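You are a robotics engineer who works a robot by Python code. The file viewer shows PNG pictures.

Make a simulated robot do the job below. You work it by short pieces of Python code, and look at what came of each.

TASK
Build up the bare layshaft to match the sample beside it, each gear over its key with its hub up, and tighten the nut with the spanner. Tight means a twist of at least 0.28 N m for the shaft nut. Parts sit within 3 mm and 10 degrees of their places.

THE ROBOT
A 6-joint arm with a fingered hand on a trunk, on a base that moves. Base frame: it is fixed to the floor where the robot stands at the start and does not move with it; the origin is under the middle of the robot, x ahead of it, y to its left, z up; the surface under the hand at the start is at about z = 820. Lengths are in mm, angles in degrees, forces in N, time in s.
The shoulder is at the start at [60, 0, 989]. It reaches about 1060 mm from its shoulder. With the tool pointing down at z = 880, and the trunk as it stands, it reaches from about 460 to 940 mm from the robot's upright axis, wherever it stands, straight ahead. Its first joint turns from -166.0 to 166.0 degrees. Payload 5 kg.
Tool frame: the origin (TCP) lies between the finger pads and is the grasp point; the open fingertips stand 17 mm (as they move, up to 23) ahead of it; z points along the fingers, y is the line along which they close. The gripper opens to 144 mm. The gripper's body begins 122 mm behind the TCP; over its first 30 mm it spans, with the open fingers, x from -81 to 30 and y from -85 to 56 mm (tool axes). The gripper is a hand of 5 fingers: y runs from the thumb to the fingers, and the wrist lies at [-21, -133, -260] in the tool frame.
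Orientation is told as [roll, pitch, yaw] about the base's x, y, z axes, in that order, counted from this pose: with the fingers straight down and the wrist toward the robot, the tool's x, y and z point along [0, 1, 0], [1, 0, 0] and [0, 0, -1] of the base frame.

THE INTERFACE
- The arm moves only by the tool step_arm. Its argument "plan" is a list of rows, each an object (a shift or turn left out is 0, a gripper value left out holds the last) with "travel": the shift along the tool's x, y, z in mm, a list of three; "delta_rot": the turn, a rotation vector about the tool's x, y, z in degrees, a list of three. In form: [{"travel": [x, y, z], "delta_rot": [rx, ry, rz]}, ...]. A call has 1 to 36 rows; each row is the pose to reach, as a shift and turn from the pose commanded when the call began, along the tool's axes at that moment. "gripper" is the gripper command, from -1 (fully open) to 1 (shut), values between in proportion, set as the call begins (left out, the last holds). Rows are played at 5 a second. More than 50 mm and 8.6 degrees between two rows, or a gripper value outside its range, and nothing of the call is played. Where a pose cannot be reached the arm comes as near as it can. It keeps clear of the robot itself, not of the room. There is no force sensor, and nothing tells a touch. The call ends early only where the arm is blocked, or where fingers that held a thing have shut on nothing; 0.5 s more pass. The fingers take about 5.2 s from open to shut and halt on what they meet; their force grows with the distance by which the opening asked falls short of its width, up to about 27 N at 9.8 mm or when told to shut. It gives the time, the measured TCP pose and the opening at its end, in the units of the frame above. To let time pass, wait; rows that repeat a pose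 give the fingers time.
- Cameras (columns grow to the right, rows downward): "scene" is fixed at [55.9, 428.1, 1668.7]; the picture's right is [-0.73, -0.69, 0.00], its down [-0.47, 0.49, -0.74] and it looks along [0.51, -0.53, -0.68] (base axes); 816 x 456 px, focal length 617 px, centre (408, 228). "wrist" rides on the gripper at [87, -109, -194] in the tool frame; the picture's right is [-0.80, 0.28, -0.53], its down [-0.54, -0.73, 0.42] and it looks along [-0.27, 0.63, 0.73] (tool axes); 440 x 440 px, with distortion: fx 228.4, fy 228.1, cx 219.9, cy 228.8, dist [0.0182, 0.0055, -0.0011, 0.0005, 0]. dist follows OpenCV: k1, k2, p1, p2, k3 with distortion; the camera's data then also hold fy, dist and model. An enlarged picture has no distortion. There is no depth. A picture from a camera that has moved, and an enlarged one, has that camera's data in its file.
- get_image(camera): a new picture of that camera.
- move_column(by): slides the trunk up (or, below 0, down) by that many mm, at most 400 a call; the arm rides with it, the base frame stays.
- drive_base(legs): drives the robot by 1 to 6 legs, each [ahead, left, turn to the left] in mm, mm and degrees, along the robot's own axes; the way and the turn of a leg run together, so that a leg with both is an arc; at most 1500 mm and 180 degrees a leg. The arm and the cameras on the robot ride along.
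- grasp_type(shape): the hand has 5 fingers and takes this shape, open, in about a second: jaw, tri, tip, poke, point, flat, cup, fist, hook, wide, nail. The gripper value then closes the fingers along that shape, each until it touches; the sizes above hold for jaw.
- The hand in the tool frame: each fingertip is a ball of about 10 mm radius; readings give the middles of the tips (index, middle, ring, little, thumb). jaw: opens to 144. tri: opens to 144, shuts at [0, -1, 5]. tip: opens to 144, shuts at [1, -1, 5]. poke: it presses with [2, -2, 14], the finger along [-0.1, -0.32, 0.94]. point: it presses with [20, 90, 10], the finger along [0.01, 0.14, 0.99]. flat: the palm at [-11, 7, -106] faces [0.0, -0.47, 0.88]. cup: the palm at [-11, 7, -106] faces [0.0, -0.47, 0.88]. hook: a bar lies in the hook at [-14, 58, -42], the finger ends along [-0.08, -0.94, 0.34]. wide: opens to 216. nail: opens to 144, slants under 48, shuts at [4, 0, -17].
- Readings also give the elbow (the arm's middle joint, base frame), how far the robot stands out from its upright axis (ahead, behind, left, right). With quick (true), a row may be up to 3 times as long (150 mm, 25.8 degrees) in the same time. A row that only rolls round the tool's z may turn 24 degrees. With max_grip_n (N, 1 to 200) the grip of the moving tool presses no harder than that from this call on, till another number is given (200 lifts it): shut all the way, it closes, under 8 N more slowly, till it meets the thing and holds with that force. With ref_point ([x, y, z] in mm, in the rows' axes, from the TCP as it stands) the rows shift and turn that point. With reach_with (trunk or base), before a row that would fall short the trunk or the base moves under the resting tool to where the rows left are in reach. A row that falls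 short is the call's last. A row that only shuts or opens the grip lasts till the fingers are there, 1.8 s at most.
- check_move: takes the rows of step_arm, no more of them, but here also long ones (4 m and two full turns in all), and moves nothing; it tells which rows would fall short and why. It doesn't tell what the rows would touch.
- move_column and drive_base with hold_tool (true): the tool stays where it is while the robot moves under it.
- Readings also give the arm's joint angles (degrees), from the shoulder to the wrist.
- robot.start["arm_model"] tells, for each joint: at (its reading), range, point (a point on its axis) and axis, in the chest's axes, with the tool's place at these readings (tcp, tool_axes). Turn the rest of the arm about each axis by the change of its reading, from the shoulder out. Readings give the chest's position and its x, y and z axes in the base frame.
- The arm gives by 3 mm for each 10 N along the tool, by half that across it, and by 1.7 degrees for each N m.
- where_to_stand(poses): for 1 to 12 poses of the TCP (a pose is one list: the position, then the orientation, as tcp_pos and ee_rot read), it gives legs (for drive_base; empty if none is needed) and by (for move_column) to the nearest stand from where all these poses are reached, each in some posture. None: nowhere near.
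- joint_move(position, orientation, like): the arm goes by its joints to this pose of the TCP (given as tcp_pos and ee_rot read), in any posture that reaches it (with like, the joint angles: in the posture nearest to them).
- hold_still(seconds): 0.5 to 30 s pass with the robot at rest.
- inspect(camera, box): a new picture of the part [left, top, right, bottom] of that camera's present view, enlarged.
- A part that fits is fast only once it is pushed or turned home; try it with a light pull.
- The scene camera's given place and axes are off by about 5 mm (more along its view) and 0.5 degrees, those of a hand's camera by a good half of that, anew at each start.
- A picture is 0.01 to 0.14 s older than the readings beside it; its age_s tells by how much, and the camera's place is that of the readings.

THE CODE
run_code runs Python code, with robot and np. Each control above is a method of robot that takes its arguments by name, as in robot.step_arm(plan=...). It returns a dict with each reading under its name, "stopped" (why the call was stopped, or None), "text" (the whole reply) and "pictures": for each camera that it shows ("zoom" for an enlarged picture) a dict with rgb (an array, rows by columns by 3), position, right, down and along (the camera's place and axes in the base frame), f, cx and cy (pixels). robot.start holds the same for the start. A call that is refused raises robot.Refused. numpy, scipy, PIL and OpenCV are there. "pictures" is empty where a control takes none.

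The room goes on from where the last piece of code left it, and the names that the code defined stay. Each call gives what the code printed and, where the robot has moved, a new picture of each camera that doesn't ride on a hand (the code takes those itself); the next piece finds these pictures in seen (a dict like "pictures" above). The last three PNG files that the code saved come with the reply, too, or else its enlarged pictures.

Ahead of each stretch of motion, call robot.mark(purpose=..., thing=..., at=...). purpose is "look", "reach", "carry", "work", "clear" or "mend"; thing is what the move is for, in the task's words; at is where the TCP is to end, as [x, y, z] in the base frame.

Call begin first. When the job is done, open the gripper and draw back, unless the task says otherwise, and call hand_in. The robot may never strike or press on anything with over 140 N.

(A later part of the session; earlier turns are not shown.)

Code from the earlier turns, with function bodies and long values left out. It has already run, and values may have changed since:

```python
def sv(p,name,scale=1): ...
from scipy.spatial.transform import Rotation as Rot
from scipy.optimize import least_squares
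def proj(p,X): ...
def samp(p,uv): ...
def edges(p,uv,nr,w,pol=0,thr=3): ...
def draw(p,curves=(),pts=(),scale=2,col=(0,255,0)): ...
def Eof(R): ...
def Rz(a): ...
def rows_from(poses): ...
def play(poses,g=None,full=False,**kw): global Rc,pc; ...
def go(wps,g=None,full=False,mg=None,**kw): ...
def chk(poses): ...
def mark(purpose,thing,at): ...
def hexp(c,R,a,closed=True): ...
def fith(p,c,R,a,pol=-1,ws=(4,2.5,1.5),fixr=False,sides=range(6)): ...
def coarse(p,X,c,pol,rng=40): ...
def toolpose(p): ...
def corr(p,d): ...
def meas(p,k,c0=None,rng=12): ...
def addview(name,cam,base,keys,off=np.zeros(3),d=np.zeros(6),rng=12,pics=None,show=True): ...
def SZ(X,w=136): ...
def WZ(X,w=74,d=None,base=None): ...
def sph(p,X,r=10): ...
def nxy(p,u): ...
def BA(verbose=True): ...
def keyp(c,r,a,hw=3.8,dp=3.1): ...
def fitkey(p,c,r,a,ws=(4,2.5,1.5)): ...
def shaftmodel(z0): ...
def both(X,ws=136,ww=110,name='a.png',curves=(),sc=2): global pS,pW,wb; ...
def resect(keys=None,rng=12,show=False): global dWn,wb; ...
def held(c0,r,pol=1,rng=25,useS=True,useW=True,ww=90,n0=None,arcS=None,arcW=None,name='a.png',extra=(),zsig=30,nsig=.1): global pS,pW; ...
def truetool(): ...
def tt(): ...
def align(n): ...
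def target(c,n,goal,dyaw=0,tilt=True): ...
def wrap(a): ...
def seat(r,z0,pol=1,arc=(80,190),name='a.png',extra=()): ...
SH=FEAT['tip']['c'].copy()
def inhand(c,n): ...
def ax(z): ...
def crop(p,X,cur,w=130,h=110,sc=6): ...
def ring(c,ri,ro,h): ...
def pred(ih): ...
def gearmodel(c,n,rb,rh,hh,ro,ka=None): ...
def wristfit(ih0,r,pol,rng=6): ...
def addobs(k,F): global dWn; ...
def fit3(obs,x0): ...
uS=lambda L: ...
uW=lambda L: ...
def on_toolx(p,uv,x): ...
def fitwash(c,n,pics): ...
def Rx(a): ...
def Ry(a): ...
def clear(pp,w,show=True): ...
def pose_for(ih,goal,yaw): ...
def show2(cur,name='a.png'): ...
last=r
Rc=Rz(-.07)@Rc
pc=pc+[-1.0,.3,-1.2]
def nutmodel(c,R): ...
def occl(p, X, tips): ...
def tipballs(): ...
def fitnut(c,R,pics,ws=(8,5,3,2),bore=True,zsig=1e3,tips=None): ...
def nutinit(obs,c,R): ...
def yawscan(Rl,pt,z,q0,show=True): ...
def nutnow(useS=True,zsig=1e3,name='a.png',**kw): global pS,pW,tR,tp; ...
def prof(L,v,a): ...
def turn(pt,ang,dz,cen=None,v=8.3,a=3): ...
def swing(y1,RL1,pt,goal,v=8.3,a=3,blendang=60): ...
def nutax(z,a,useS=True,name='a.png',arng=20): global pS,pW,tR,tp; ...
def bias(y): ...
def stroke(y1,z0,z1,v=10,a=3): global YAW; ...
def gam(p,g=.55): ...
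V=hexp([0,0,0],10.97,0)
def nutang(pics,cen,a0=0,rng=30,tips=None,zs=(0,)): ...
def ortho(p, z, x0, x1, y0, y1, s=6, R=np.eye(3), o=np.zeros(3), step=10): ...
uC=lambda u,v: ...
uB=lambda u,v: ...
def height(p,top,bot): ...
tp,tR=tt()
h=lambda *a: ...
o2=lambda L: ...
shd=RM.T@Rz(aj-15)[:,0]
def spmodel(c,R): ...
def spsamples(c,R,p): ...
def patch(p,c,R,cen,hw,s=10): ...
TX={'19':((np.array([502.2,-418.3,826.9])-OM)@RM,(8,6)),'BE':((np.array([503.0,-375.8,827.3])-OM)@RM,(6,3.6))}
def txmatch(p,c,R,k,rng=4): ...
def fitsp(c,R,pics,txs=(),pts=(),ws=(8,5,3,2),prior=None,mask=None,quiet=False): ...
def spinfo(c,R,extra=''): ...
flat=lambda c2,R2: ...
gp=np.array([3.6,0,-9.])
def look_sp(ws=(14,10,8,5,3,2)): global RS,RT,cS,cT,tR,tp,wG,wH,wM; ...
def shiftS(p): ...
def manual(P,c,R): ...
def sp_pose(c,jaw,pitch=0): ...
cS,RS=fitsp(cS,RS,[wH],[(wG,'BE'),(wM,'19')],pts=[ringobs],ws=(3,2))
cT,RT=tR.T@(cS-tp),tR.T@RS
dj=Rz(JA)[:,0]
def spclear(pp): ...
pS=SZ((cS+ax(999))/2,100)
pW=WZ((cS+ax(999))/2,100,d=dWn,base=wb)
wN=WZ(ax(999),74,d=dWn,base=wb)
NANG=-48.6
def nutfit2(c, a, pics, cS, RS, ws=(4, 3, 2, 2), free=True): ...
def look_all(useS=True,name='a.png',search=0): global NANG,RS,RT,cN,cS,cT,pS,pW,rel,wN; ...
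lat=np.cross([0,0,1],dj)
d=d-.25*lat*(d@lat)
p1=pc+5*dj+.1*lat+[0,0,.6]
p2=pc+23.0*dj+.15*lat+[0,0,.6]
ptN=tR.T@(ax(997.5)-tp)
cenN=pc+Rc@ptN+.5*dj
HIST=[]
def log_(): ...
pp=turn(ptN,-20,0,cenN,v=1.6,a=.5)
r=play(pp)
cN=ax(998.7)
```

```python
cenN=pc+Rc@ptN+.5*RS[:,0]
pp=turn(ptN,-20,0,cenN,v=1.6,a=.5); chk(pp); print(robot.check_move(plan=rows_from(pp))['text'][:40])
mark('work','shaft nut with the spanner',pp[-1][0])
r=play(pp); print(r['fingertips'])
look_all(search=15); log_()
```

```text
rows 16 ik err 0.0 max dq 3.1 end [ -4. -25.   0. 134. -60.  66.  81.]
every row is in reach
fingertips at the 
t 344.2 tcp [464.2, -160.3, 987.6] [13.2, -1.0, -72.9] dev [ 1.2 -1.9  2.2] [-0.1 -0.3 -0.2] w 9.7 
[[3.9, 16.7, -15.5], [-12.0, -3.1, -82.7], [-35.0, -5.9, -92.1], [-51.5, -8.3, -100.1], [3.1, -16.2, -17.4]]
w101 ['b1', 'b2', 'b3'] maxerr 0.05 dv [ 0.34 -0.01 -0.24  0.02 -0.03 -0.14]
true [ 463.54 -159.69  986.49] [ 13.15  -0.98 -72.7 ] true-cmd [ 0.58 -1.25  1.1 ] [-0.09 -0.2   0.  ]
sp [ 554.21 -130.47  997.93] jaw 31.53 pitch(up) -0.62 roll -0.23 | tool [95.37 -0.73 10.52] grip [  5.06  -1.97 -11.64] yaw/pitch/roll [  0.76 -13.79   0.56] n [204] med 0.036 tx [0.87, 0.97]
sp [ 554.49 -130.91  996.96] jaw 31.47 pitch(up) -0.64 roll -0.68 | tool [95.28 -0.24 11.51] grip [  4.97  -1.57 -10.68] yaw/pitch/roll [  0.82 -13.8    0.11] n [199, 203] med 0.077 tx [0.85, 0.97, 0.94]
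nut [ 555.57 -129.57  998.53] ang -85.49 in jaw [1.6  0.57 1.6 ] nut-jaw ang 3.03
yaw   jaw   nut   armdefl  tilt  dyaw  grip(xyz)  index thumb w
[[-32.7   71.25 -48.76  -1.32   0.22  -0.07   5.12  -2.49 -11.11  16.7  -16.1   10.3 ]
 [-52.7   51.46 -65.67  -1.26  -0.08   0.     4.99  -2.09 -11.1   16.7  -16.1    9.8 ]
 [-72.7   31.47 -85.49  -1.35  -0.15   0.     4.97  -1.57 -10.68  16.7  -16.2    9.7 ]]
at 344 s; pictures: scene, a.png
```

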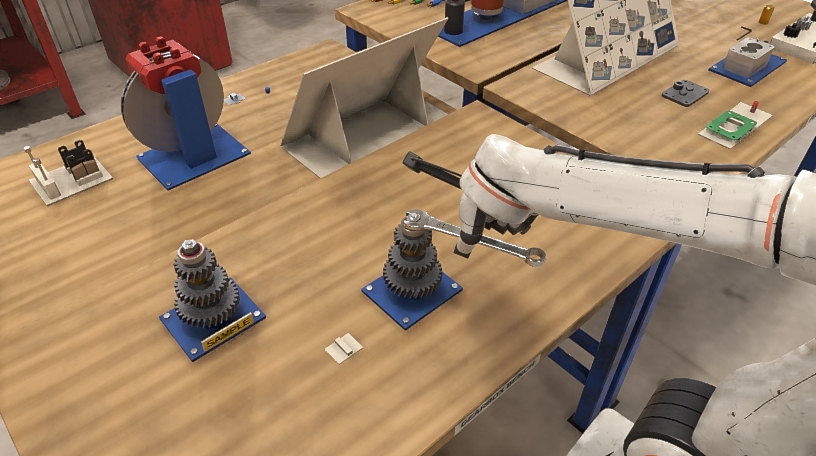

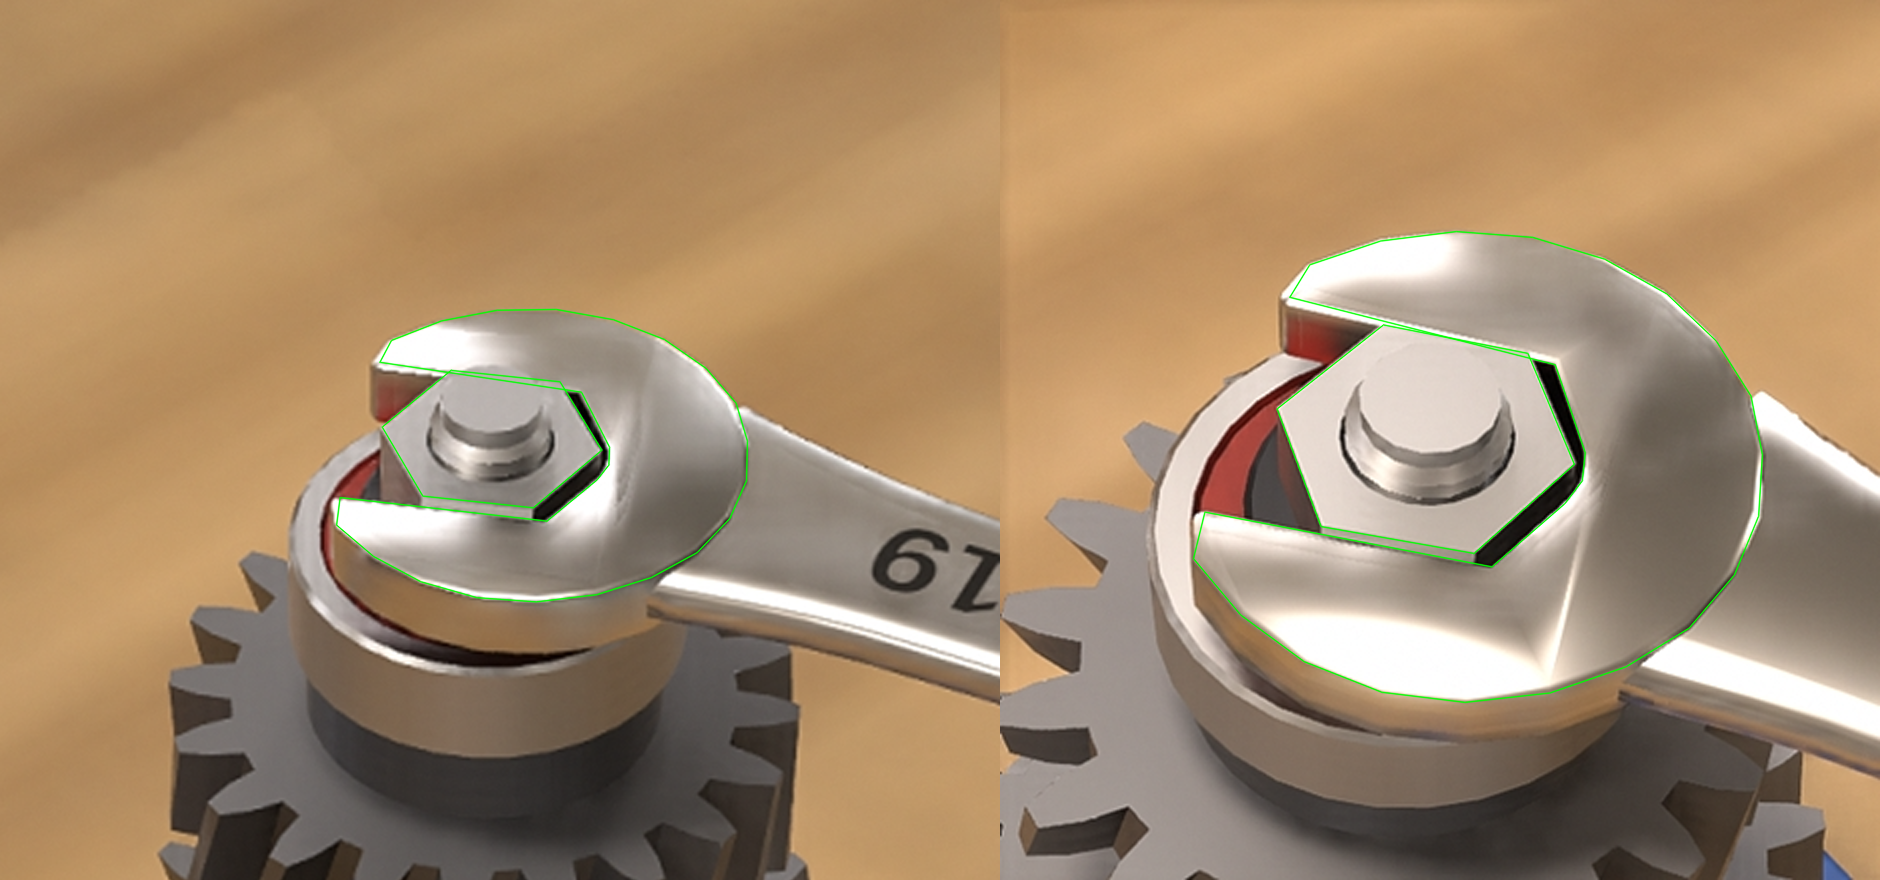

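```python
cenN=pc+Rc@ptN+.3*RS[:,0]+[0,0,-.4]
pp=turn(ptN,-18,0,cenN,v=1.6,a=.5); chk(pp); print(robot.check_move(plan=rows_from(pp))['text'][:20])
mark('work','shaft nut with the spanner',pp[-1][0])
r=play(pp); print(r['fingertips'])
look_all(search=15); log_()
```

```text
rows 15 ik err 0.0 max dq 1.8 end [-14. -17.   0. 128. -67.  87.  97.]
every row is in reac
t 347.5 tcp [459.3, -130.4, 986.5] [12.9, -1.0, -90.8] dev [ 1.1 -2.1  1.1] [-0.2  0.1 -0.1] w 9.7 
[[4.2, 17.7, -14.5], [-12.0, -3.1, -82.7], [-35.0, -5.9, -92.1], [-51.5, -8.3, -100.1], [3.1, -16.2, -17.4]]
w102 ['b1', 'b2', 'b3'] maxerr 0.04 dv [ 0.03  0.83  0.73 -0.05 -0.01 -0.2 ]
true [ 459.13 -130.05  985.68] [ 12.89  -0.93 -90.7 ] true-cmd [ 0.95 -1.73  0.3 ] [-0.1  0.1 -0. ]
sp [ 554.16 -129.63  997.8 ] jaw 14.47 pitch(up) 0.04 roll 0.0 | tool [95.33 -1.38  9.36] grip [  4.66  -1.1  -11.31] yaw/pitch/roll [ -0.17 -12.84   0.95] n [199] med 0.035 tx [0.84, 0.98]
sp [ 554.18 -129.81  997.45] jaw 14.39 pitch(up) -0.12 roll -0.37 | tool [95.28 -1.21  9.7 ] grip [  4.66  -1.06 -11.22] yaw/pitch/roll [ -0.09 -13.     0.57] n [204, 117] med 0.051 tx [0.83, 0.98, 0.34]
nut [ 555.68 -129.31  998.51] ang -102.14 in jaw [1.57 0.11 1.07] nut-jaw ang 3.47
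yaw   jaw   nut   armdefl  tilt  dyaw  grip(xyz)  index thumb w
[[ -32.7    71.25  -48.76   -1.32    0.22   -0.07    5.12   -2.49  -11.11   16.7   -16.1    10.3 ]
 [ -52.7    51.46  -65.67   -1.26   -0.08    0.      4.99   -2.09  -11.1    16.7   -16.1     9.8 ]
 [ -72.7    31.47  -85.49   -1.35   -0.15    0.      4.97   -1.57  -10.68   16.7   -16.2     9.7 ]
 [ -90.7    14.39 -102.14   -1.7    -0.1    -0.      4.66   -1.06  -11.22   17.7   -16.2     9.7 ]]
at 348 s; pictures: scene, a.png
```

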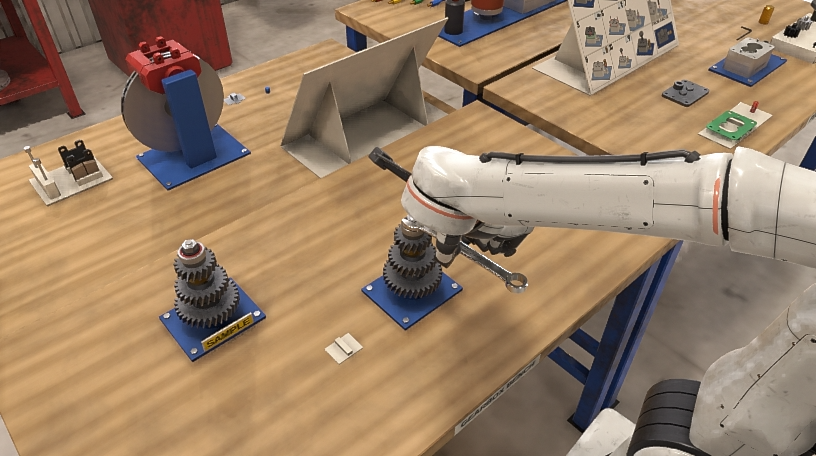

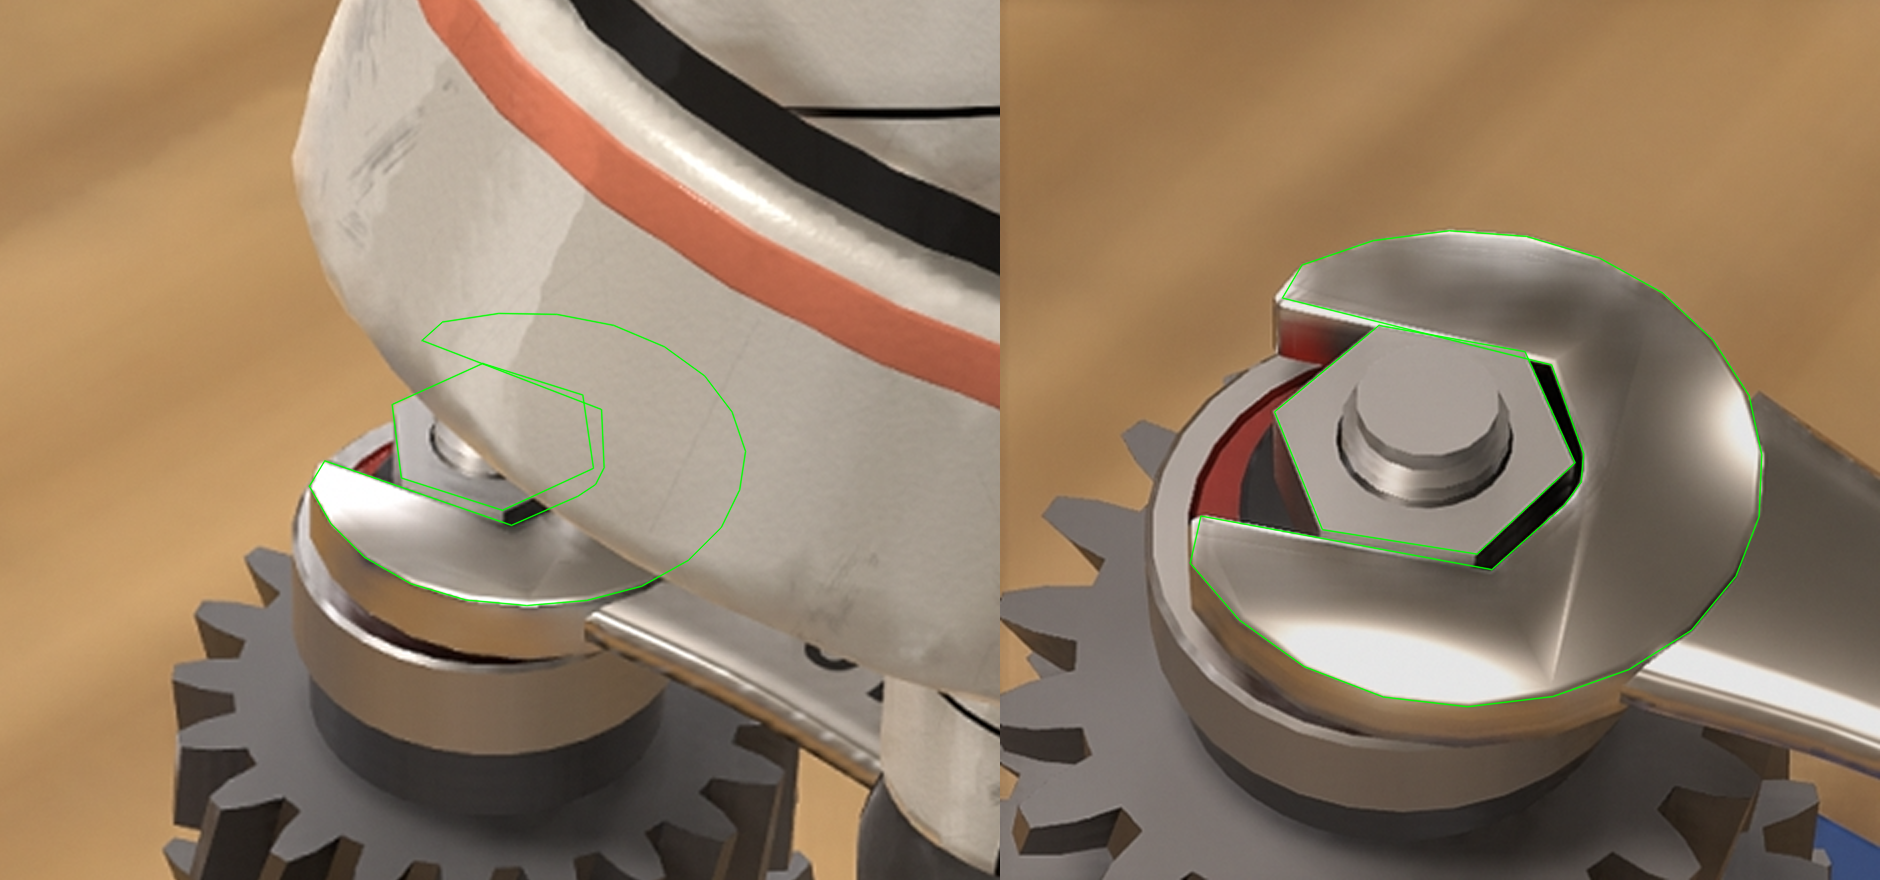

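```python
wG_prev=wG
pp=turn(ptN,-12,0,None,v=1.4,a=.5); chk(pp)
mark('work','shaft nut with the spanner',pp[-1][0])
r=play(pp); print(r['fingertips'])
cN=ax(998.7); look_all(useS=False,search=15); log_()
sv(np.hstack([draw(gam(wG,.7),[]),draw(pW,[spmodel(cS,RS)[0],nutmodel(cN,Rz(NANG))[0]])]),'a.png')
```

```text
rows 12 ik err 0.0 max dq 1.3 end [-18. -11.   0. 122. -69.  99. 104.]
t 350.1 tcp [460.3, -110.4, 987.0] [12.7, -1.1, -102.4] dev [ 0.2 -2.3  1.6] [-0.2  0.3  0.3] w 10.3 
[[4.8, 19.2, -15.0], [-12.0, -3.1, -82.7], [-35.0, -5.9, -92.1], [-51.5, -8.3, -100.1], [3.7, -15.3, -17.2]]
w103 ['b1', 'b2', 'b3'] maxerr 0.08 dv [ 0.75  0.55  0.77 -0.01  0.1  -0.13]
true [ 460.67 -110.94  986.17] [  12.68   -1.07 -102.49] true-cmd [ 0.55 -2.82  0.78] [-0.16  0.35  0.2 ]
sp [ 554.45 -129.54  997.98] jaw 3.59 pitch(up) -0.05 roll 0.25 | tool [95.86 -1.91  9.43] grip [  5.16  -0.14 -11.03] yaw/pitch/roll [ -1.09 -12.71   1.52] n [198] med 0.034 tx [0.84, 0.99]
nut [ 555.99 -129.46  998.83] ang -113.38 in jaw [ 1.54 -0.01  0.85] nut-jaw ang 3.03
yaw   jaw   nut   armdefl  tilt  dyaw  grip(xyz)  index thumb w
[[ -32.7    71.25  -48.76   -1.32    0.22   -0.07    5.12   -2.49  -11.11   16.7   -16.1    10.3 ]
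 [ -52.7    51.46  -65.67   -1.26   -0.08    0.      4.99   -2.09  -11.1    16.7   -16.1     9.8 ]
 [ -72.7    31.47  -85.49   -1.35   -0.15    0.      4.97   -1.57  -10.68   16.7   -16.2     9.7 ]
 [ -90.7    14.39 -102.14   -1.7    -0.1    -0.      4.66   -1.06  -11.22   17.7   -16.2     9.7 ]
 [-102.7     3.59 -113.38   -2.62   -0.23    0.2     5.16   -0.14  -11.03   19.2   -15.3    10.3 ]]
at 350 s; pictures: scene, a.png
```

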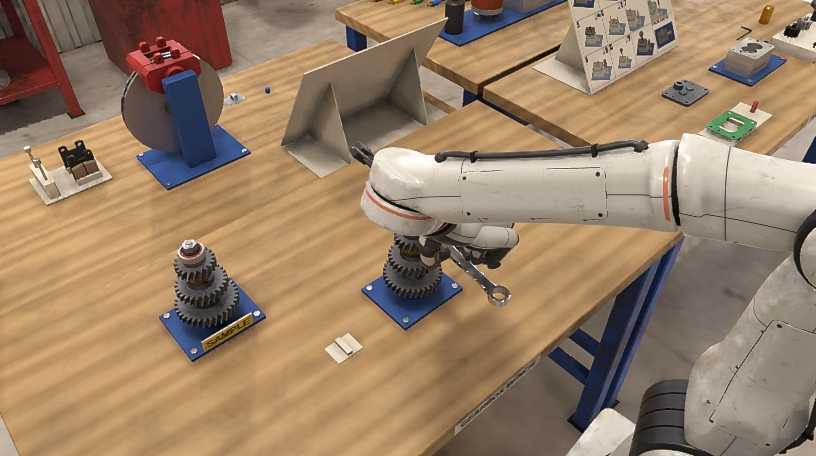

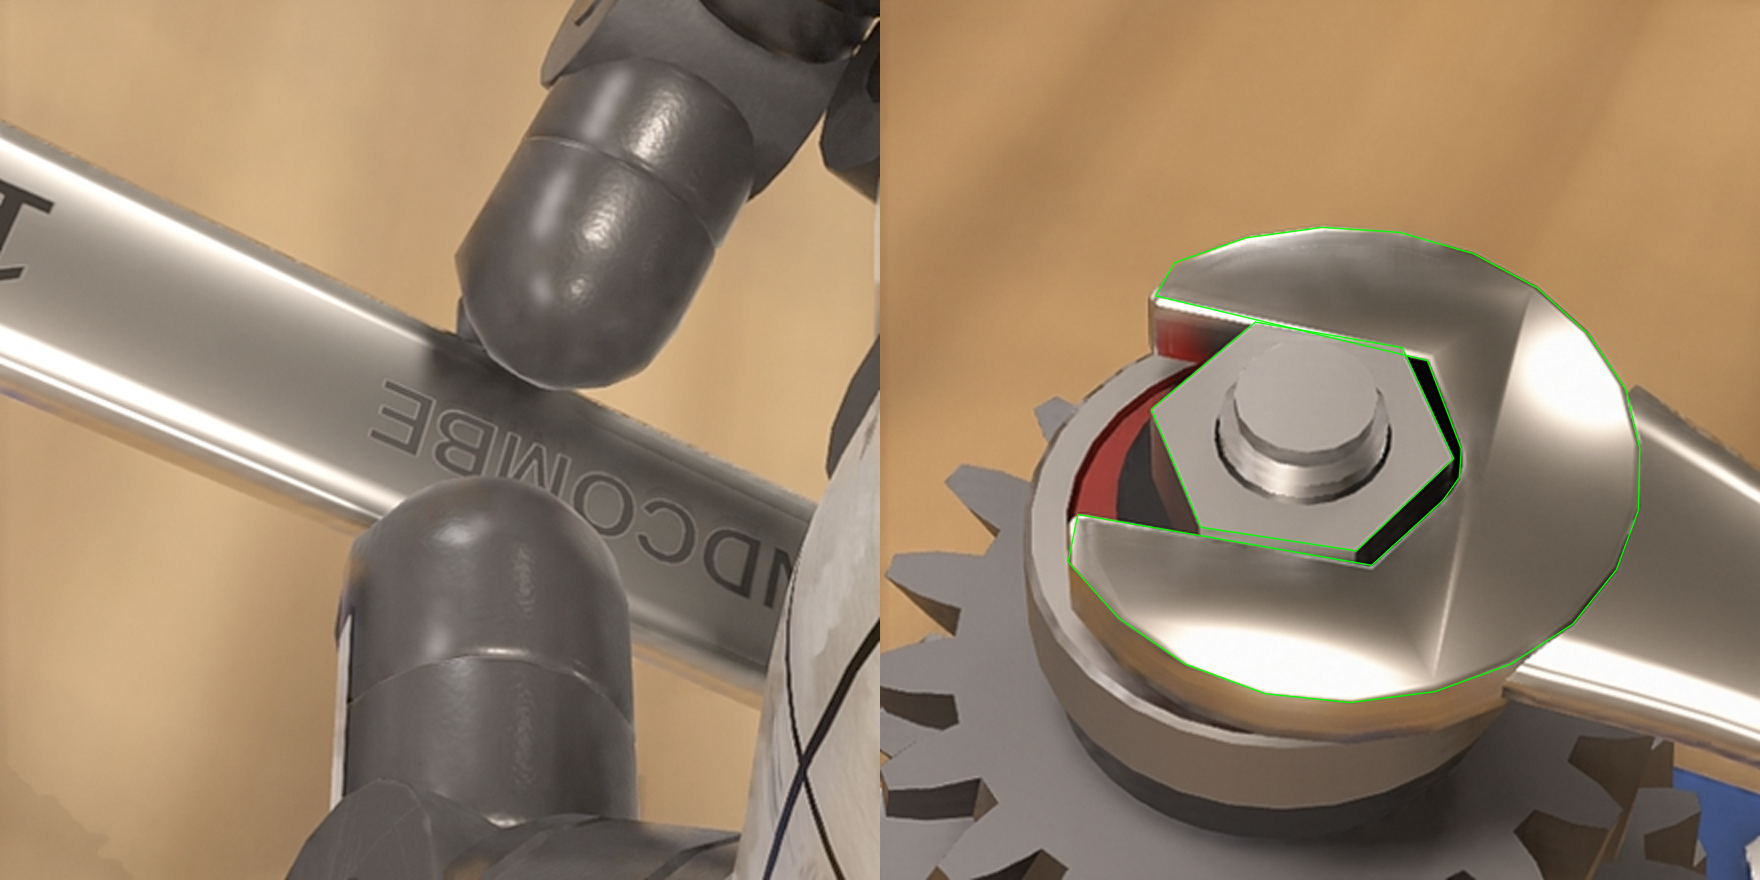

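```python
pp=turn(ptN,-9,0,None,v=1.3,a=.5); chk(pp)
mark('work','shaft nut with the spanner',pp[-1][0])
r=play(pp); print(r['fingertips'])
cN=ax(998.7); look_all(useS=False,search=15); log_()
sv(np.hstack([draw(gam(wG,.7),[]),draw(pW,[spmodel(cS,RS)[0],nutmodel(cN,Rz(NANG))[0]])]),'a.png')
```

```text
rows 10 ik err 0.0 max dq 1.1 end [-19.  -5.   0. 117. -70. 107. 109.]
t 352.3 tcp [466.4, -97.7, 986.1] [13.4, -1.0, -111.5] dev [ 2.1 -4.2  0.7] [-0.3 -0.3  0.2] w 14.1 
[[2.8, 24.0, -13.8], [-12.4, -5.6, -73.3], [-35.4, -9.3, -85.3], [-52.0, -9.8, -94.2], [3.0, -13.0, -19.8]]
w104 ['b1', 'b2', 'b3'] maxerr 0.11 dv [ 0.54  0.78  0.21 -0.02  0.09 -0.08]
true [466.5  -97.02 986.11] [  13.31   -1.   -111.47] true-cmd [ 2.19 -3.56  0.72] [-0.27 -0.24  0.23]
sp [ 554.22 -129.27  997.81] jaw -2.41 pitch(up) 1.46 roll 1.03 | tool [93.63 -1.9  10.09] grip [ 2.81  4.65 -8.85] yaw/pitch/roll [ -4.04 -11.75   2.92] n [205] med 0.057 tx [0.74, 0.98]
nut [ 555.67 -129.48  998.73] ang -120.3 in jaw [ 1.48 -0.14  0.88] nut-jaw ang 2.11
yaw   jaw   nut   armdefl  tilt  dyaw  grip(xyz)  index thumb w
[[ -32.7    71.25  -48.76   -1.32    0.22   -0.07    5.12   -2.49  -11.11   16.7   -16.1    10.3 ]
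 [ -52.7    51.46  -65.67   -1.26   -0.08    0.      4.99   -2.09  -11.1    16.7   -16.1     9.8 ]
 [ -72.7    31.47  -85.49   -1.35   -0.15    0.      4.97   -1.57  -10.68   16.7   -16.2     9.7 ]
 [ -90.7    14.39 -102.14   -1.7    -0.1    -0.      4.66   -1.06  -11.22   17.7   -16.2     9.7 ]
 [-102.7     3.59 -113.38   -2.62   -0.23    0.2     5.16   -0.14  -11.03   19.2   -15.3    10.3 ]
 [-111.7    -2.41 -120.3    -2.71   -0.18    0.23    2.81    4.65   -8.85   24.    -13.     14.1 ]]
at 354 s; pictures: scene, a.png
```

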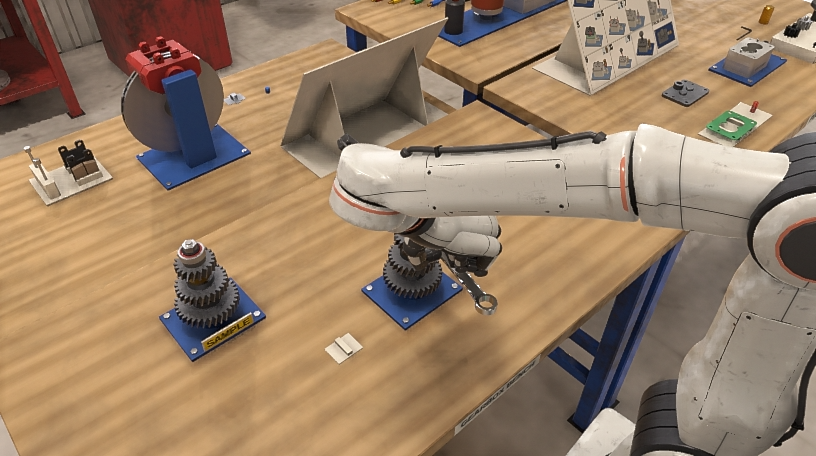

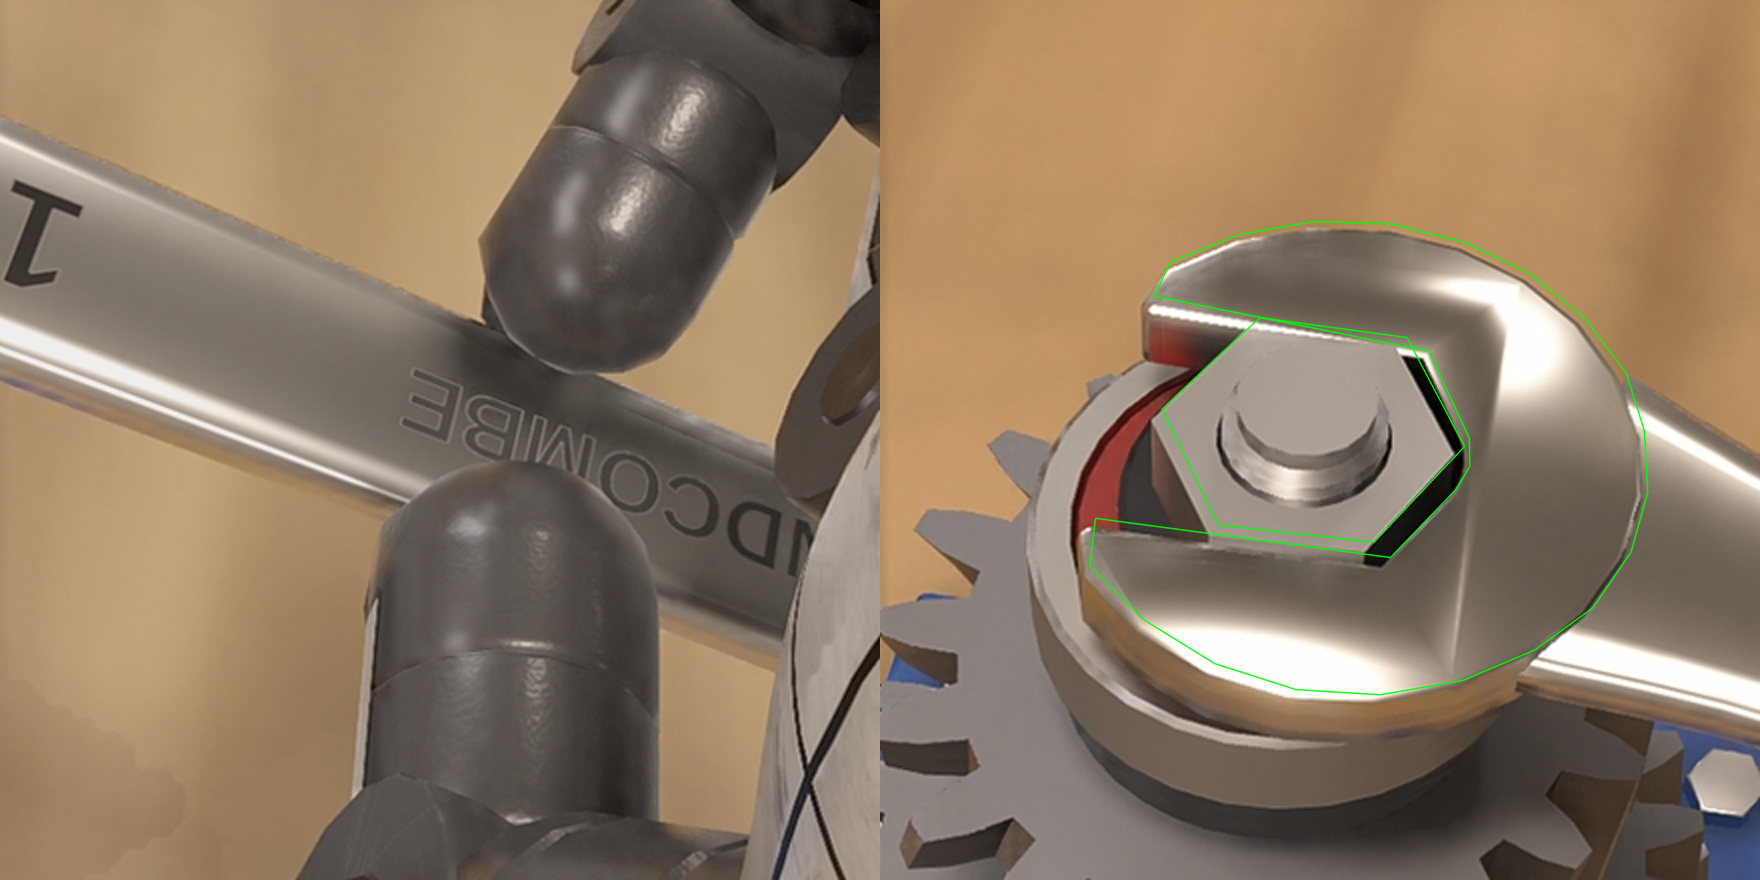

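```python
r=robot.get_image(camera='wrist'); print({k:r.get(k) for k in ('clock','tcp_pos','grip_width','fingertips')})
cN=ax(998.7); look_all(useS=False,search=15); log_()
sv(np.hstack([draw(gam(wG,.7),[]),draw(pW,[spmodel(cS,RS)[0],nutmodel(cN,Rz(NANG))[0]])]),'a.png')
pS=SZ(cS-120*RS@shd,136); sv(draw(pS,spmodel(cS,RS)),'b.png')
```

```text
{'clock': None, 'tcp_pos': None, 'grip_width': None, 'fingertips': None}
w105 ['b1', 'b2', 'b3'] maxerr 0.02 dv [ 1.19  0.14 -0.34  0.    0.12 -0.07]
true [466.73 -96.43 986.68] [  13.07   -0.85 -111.88] true-cmd [ 2.43 -2.96  1.29] [-0.05 -0.07 -0.18]
sp [ 554.23 -129.1   998.15] jaw -2.72 pitch(up) 1.23 roll 0.85 | tool [93.55 -2.11  9.91] grip [ 2.75  4.58 -9.03] yaw/pitch/roll [ -4.13 -11.75   2.6 ] n [197] med 0.053 tx [0.75, 0.98]
nut [ 555.81 -129.43  998.73] ang -119.67 in jaw [ 1.61 -0.24  0.54] nut-jaw ang 3.06
yaw   jaw   nut   armdefl  tilt  dyaw  grip(xyz)  index thumb w
[[ -32.7    71.25  -48.76   -1.32    0.22   -0.07    5.12   -2.49  -11.11   16.7   -16.1    10.3 ]
 [ -52.7    51.46  -65.67   -1.26   -0.08    0.      4.99   -2.09  -11.1    16.7   -16.1     9.8 ]
 [ -72.7    31.47  -85.49   -1.35   -0.15    0.      4.97   -1.57  -10.68   16.7   -16.2     9.7 ]
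 [ -90.7    14.39 -102.14   -1.7    -0.1    -0.      4.66   -1.06  -11.22   17.7   -16.2     9.7 ]
 [-102.7     3.59 -113.38   -2.62   -0.23    0.2     5.16   -0.14  -11.03   19.2   -15.3    10.3 ]
 [-111.7    -2.41 -120.3    -2.71   -0.18    0.23    2.81    4.65   -8.85   24.    -13.     14.1 ]
 [-111.7    -2.72 -119.67   -2.09   -0.03   -0.18    2.75    4.58   -9.03   24.    -13.     14.1 ]]
at 359 s; pictures: a.png, b.png
```

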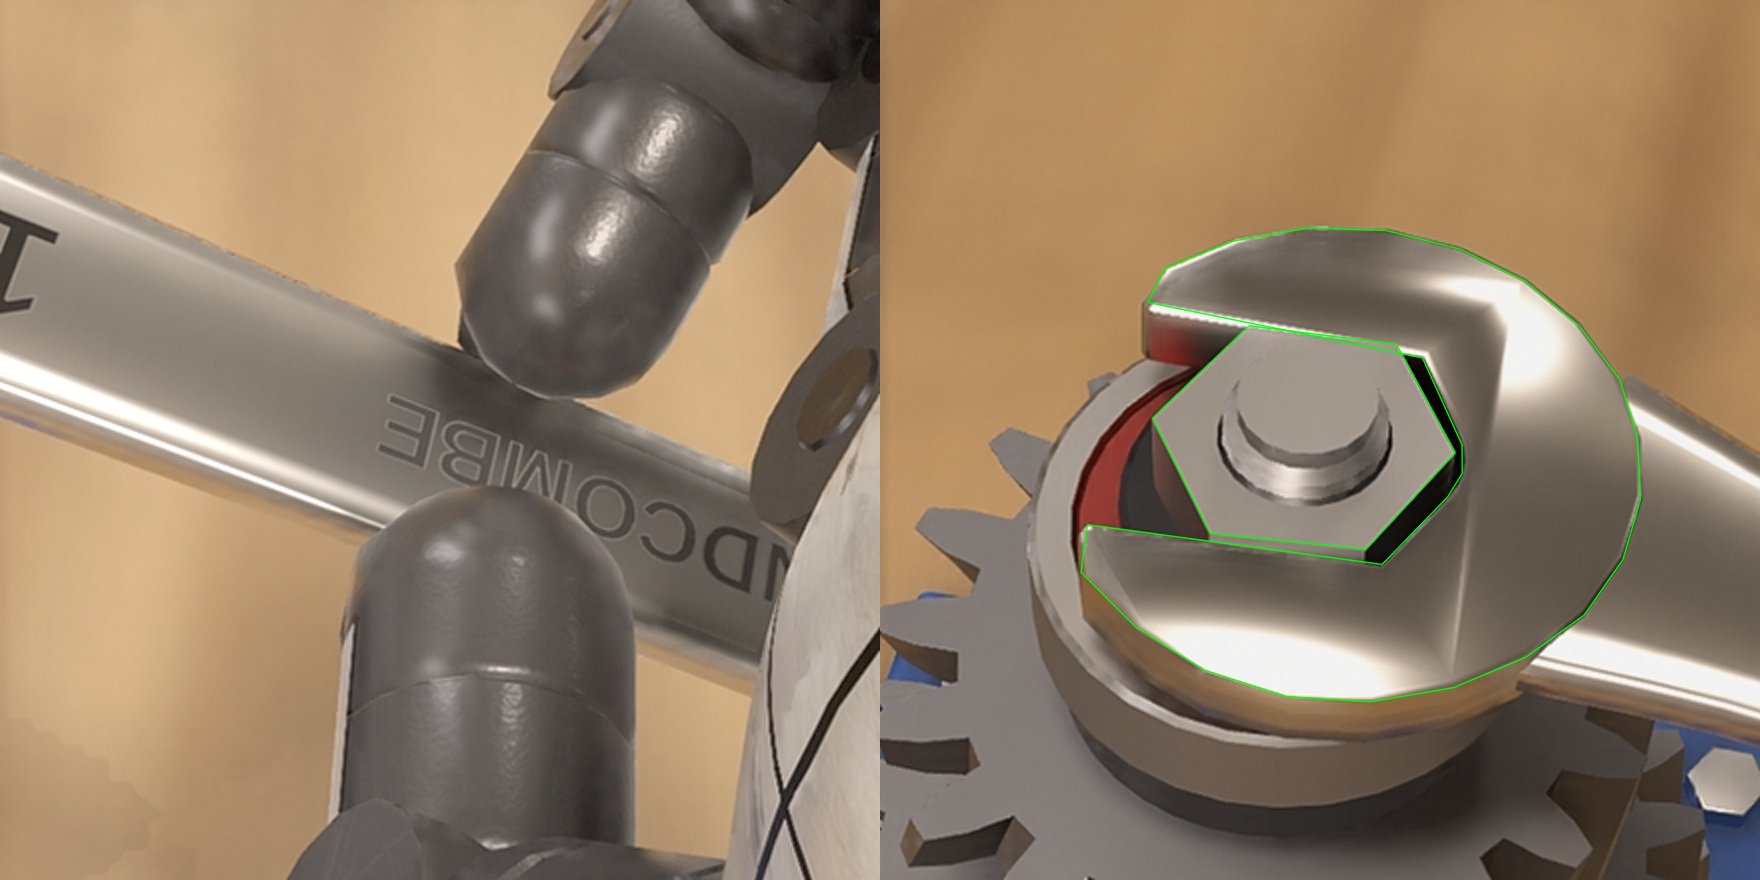

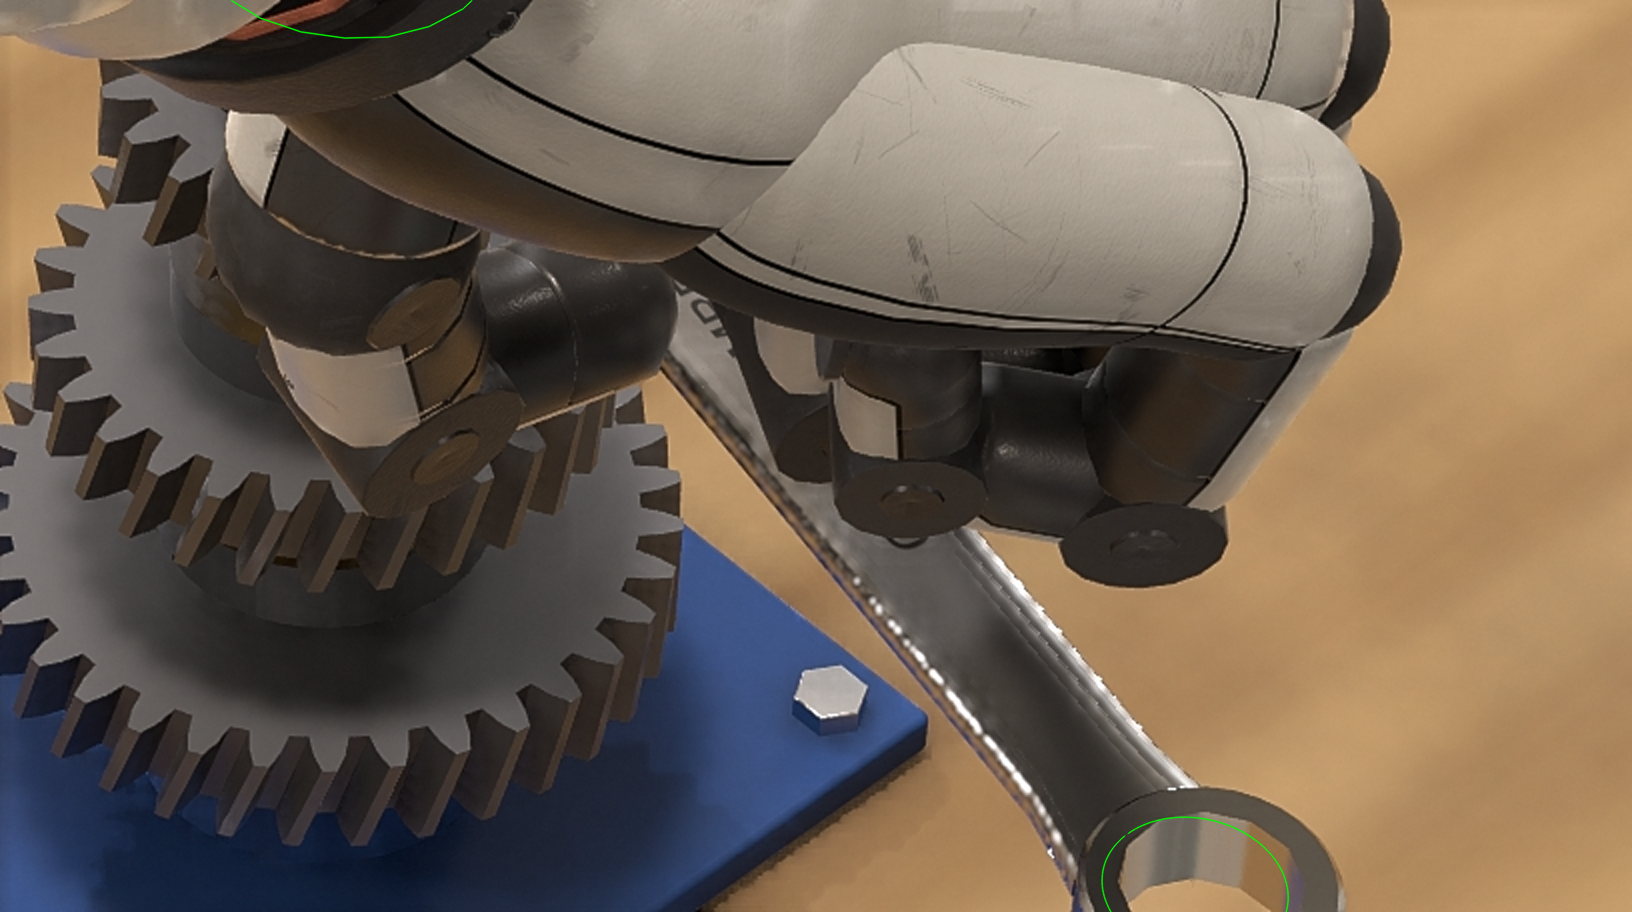

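```python
r=robot.get_image(camera='wrist'); print(r['text']); print(r.keys())
G3=[]
for i in range(3):
    G3.append(draw(gam(WZ(cS+RS@TX['BE'][0],60,d=dWn,base=wb),.7),[],scale=1.4))
sv(np.hstack(G3),'a.png')
r=robot.check_move(plan=rows_from([(pc,Rc)])); print(r['text'])
```

```text
taken
dict_keys(['stopped', 'text', 'taken', 'pictures'])
every row is in reach
fingertips at the last pose, as now bent (base frame): [[458.0, -114.0, 1000.0], [442.0, -77.0, 1056.0], [420.0, -64.0, 1061.0], [404.0, -56.0, 1065.0], [470.0, -80.0, 1005.0]]
at 362 s; pictures: scene, a.png
```

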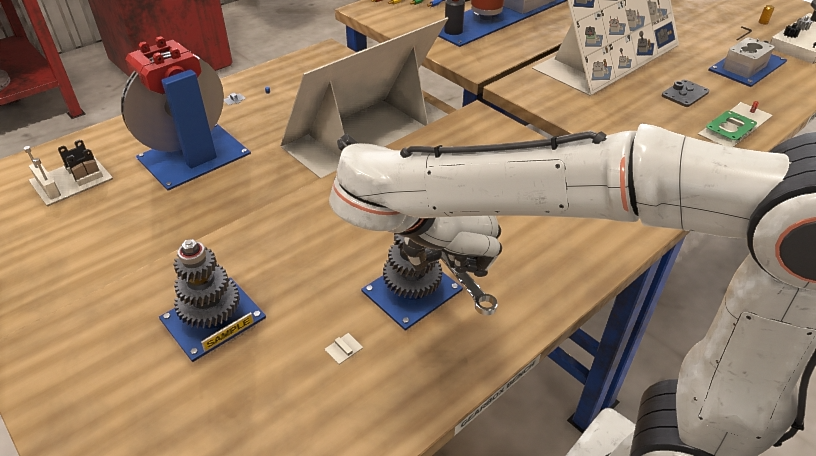

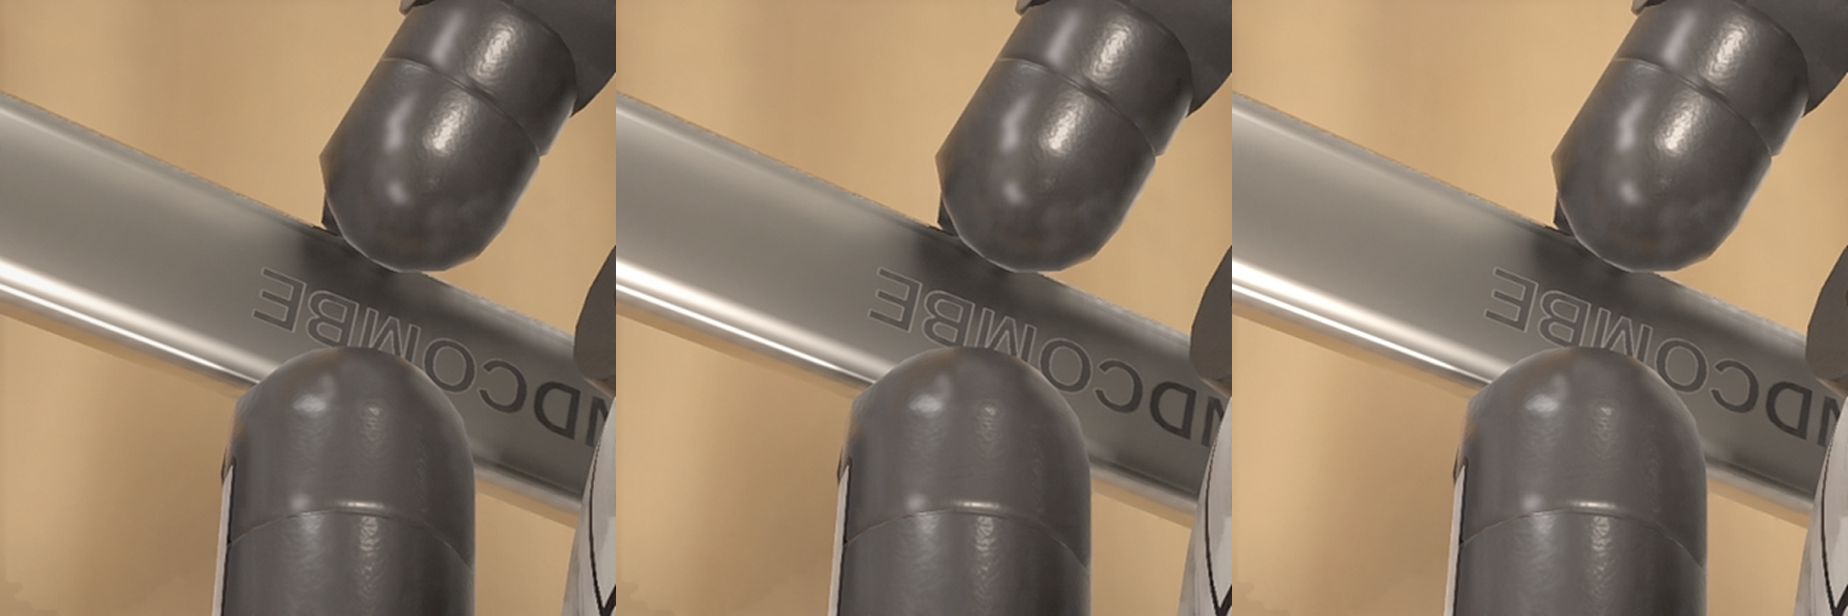

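```python
pp=turn(ptN,3,0,None,v=.4,a=.2); print(len(pp))
mark('clear','spanner off the shaft nut',pp[-1][0])
r=play(pp,g=1); print(r['fingertips'])
cN=ax(998.7); look_all(useS=False,search=15); log_()
sv(np.hstack([draw(gam(wG,.7),[]),draw(pW,[spmodel(cS,RS)[0],nutmodel(cN,Rz(NANG))[0]])]),'a.png')
```

```text
10
t 363.9 tcp [463.7, -100.0, 985.2] [13.1, -0.9, -108.8] dev [ 1.  -1.7 -0.2] [-0.1 -0.1 -0.1] w 13.8 
[[2.4, 21.0, -13.5], [-12.4, -5.6, -73.3], [-35.4, -9.3, -85.3], [-52.3, -9.5, -92.4], [4.1, -13.2, -19.4]]
w106 ['b1', 'b2', 'b3'] maxerr 0.03 dv [ 0.17  0.01  0.54 -0.04  0.56  0.19]
true [464.67 -98.89 985.62] [  12.97   -1.17 -109.06] true-cmd [ 2.01 -0.62  0.24] [-0.32  0.12 -0.36]
sp [ 554.07 -128.93  997.99] jaw -2.38 pitch(up) 1.12 roll 0.79 | tool [94.68 -0.55  9.11] grip [ 3.69  2.14 -9.93] yaw/pitch/roll [ -1.65 -11.81   2.29] n [209] med 0.044 tx [0.72, 0.98]
nut [ 555.66 -129.15  998.7 ] ang -119.45 in jaw [ 1.62 -0.15  0.68] nut-jaw ang 2.93
yaw   jaw   nut   armdefl  tilt  dyaw  grip(xyz)  index thumb w
[[ -32.7    71.25  -48.76   -1.32    0.22   -0.07    5.12   -2.49  -11.11   16.7   -16.1    10.3 ]
 [ -52.7    51.46  -65.67   -1.26   -0.08    0.      4.99   -2.09  -11.1    16.7   -16.1     9.8 ]
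 [ -72.7    31.47  -85.49   -1.35   -0.15    0.      4.97   -1.57  -10.68   16.7   -16.2     9.7 ]
 [ -90.7    14.39 -102.14   -1.7    -0.1    -0.      4.66   -1.06  -11.22   17.7   -16.2     9.7 ]
 [-102.7     3.59 -113.38   -2.62   -0.23    0.2     5.16   -0.14  -11.03   19.2   -15.3    10.3 ]
 [-111.7    -2.41 -120.3    -2.71   -0.18    0.23    2.81    4.65   -8.85   24.    -13.     14.1 ]
 [-111.7    -2.72 -119.67   -2.09   -0.03   -0.18    2.75    4.58   -9.03   24.    -13.     14.1 ]
 [-108.7    -2.38 -119.45    0.06   -0.35   -0.36    3.69    2.14   -9.93   21.    -13.2    13.8 ]]
at 364 s; pictures: scene, a.png
```

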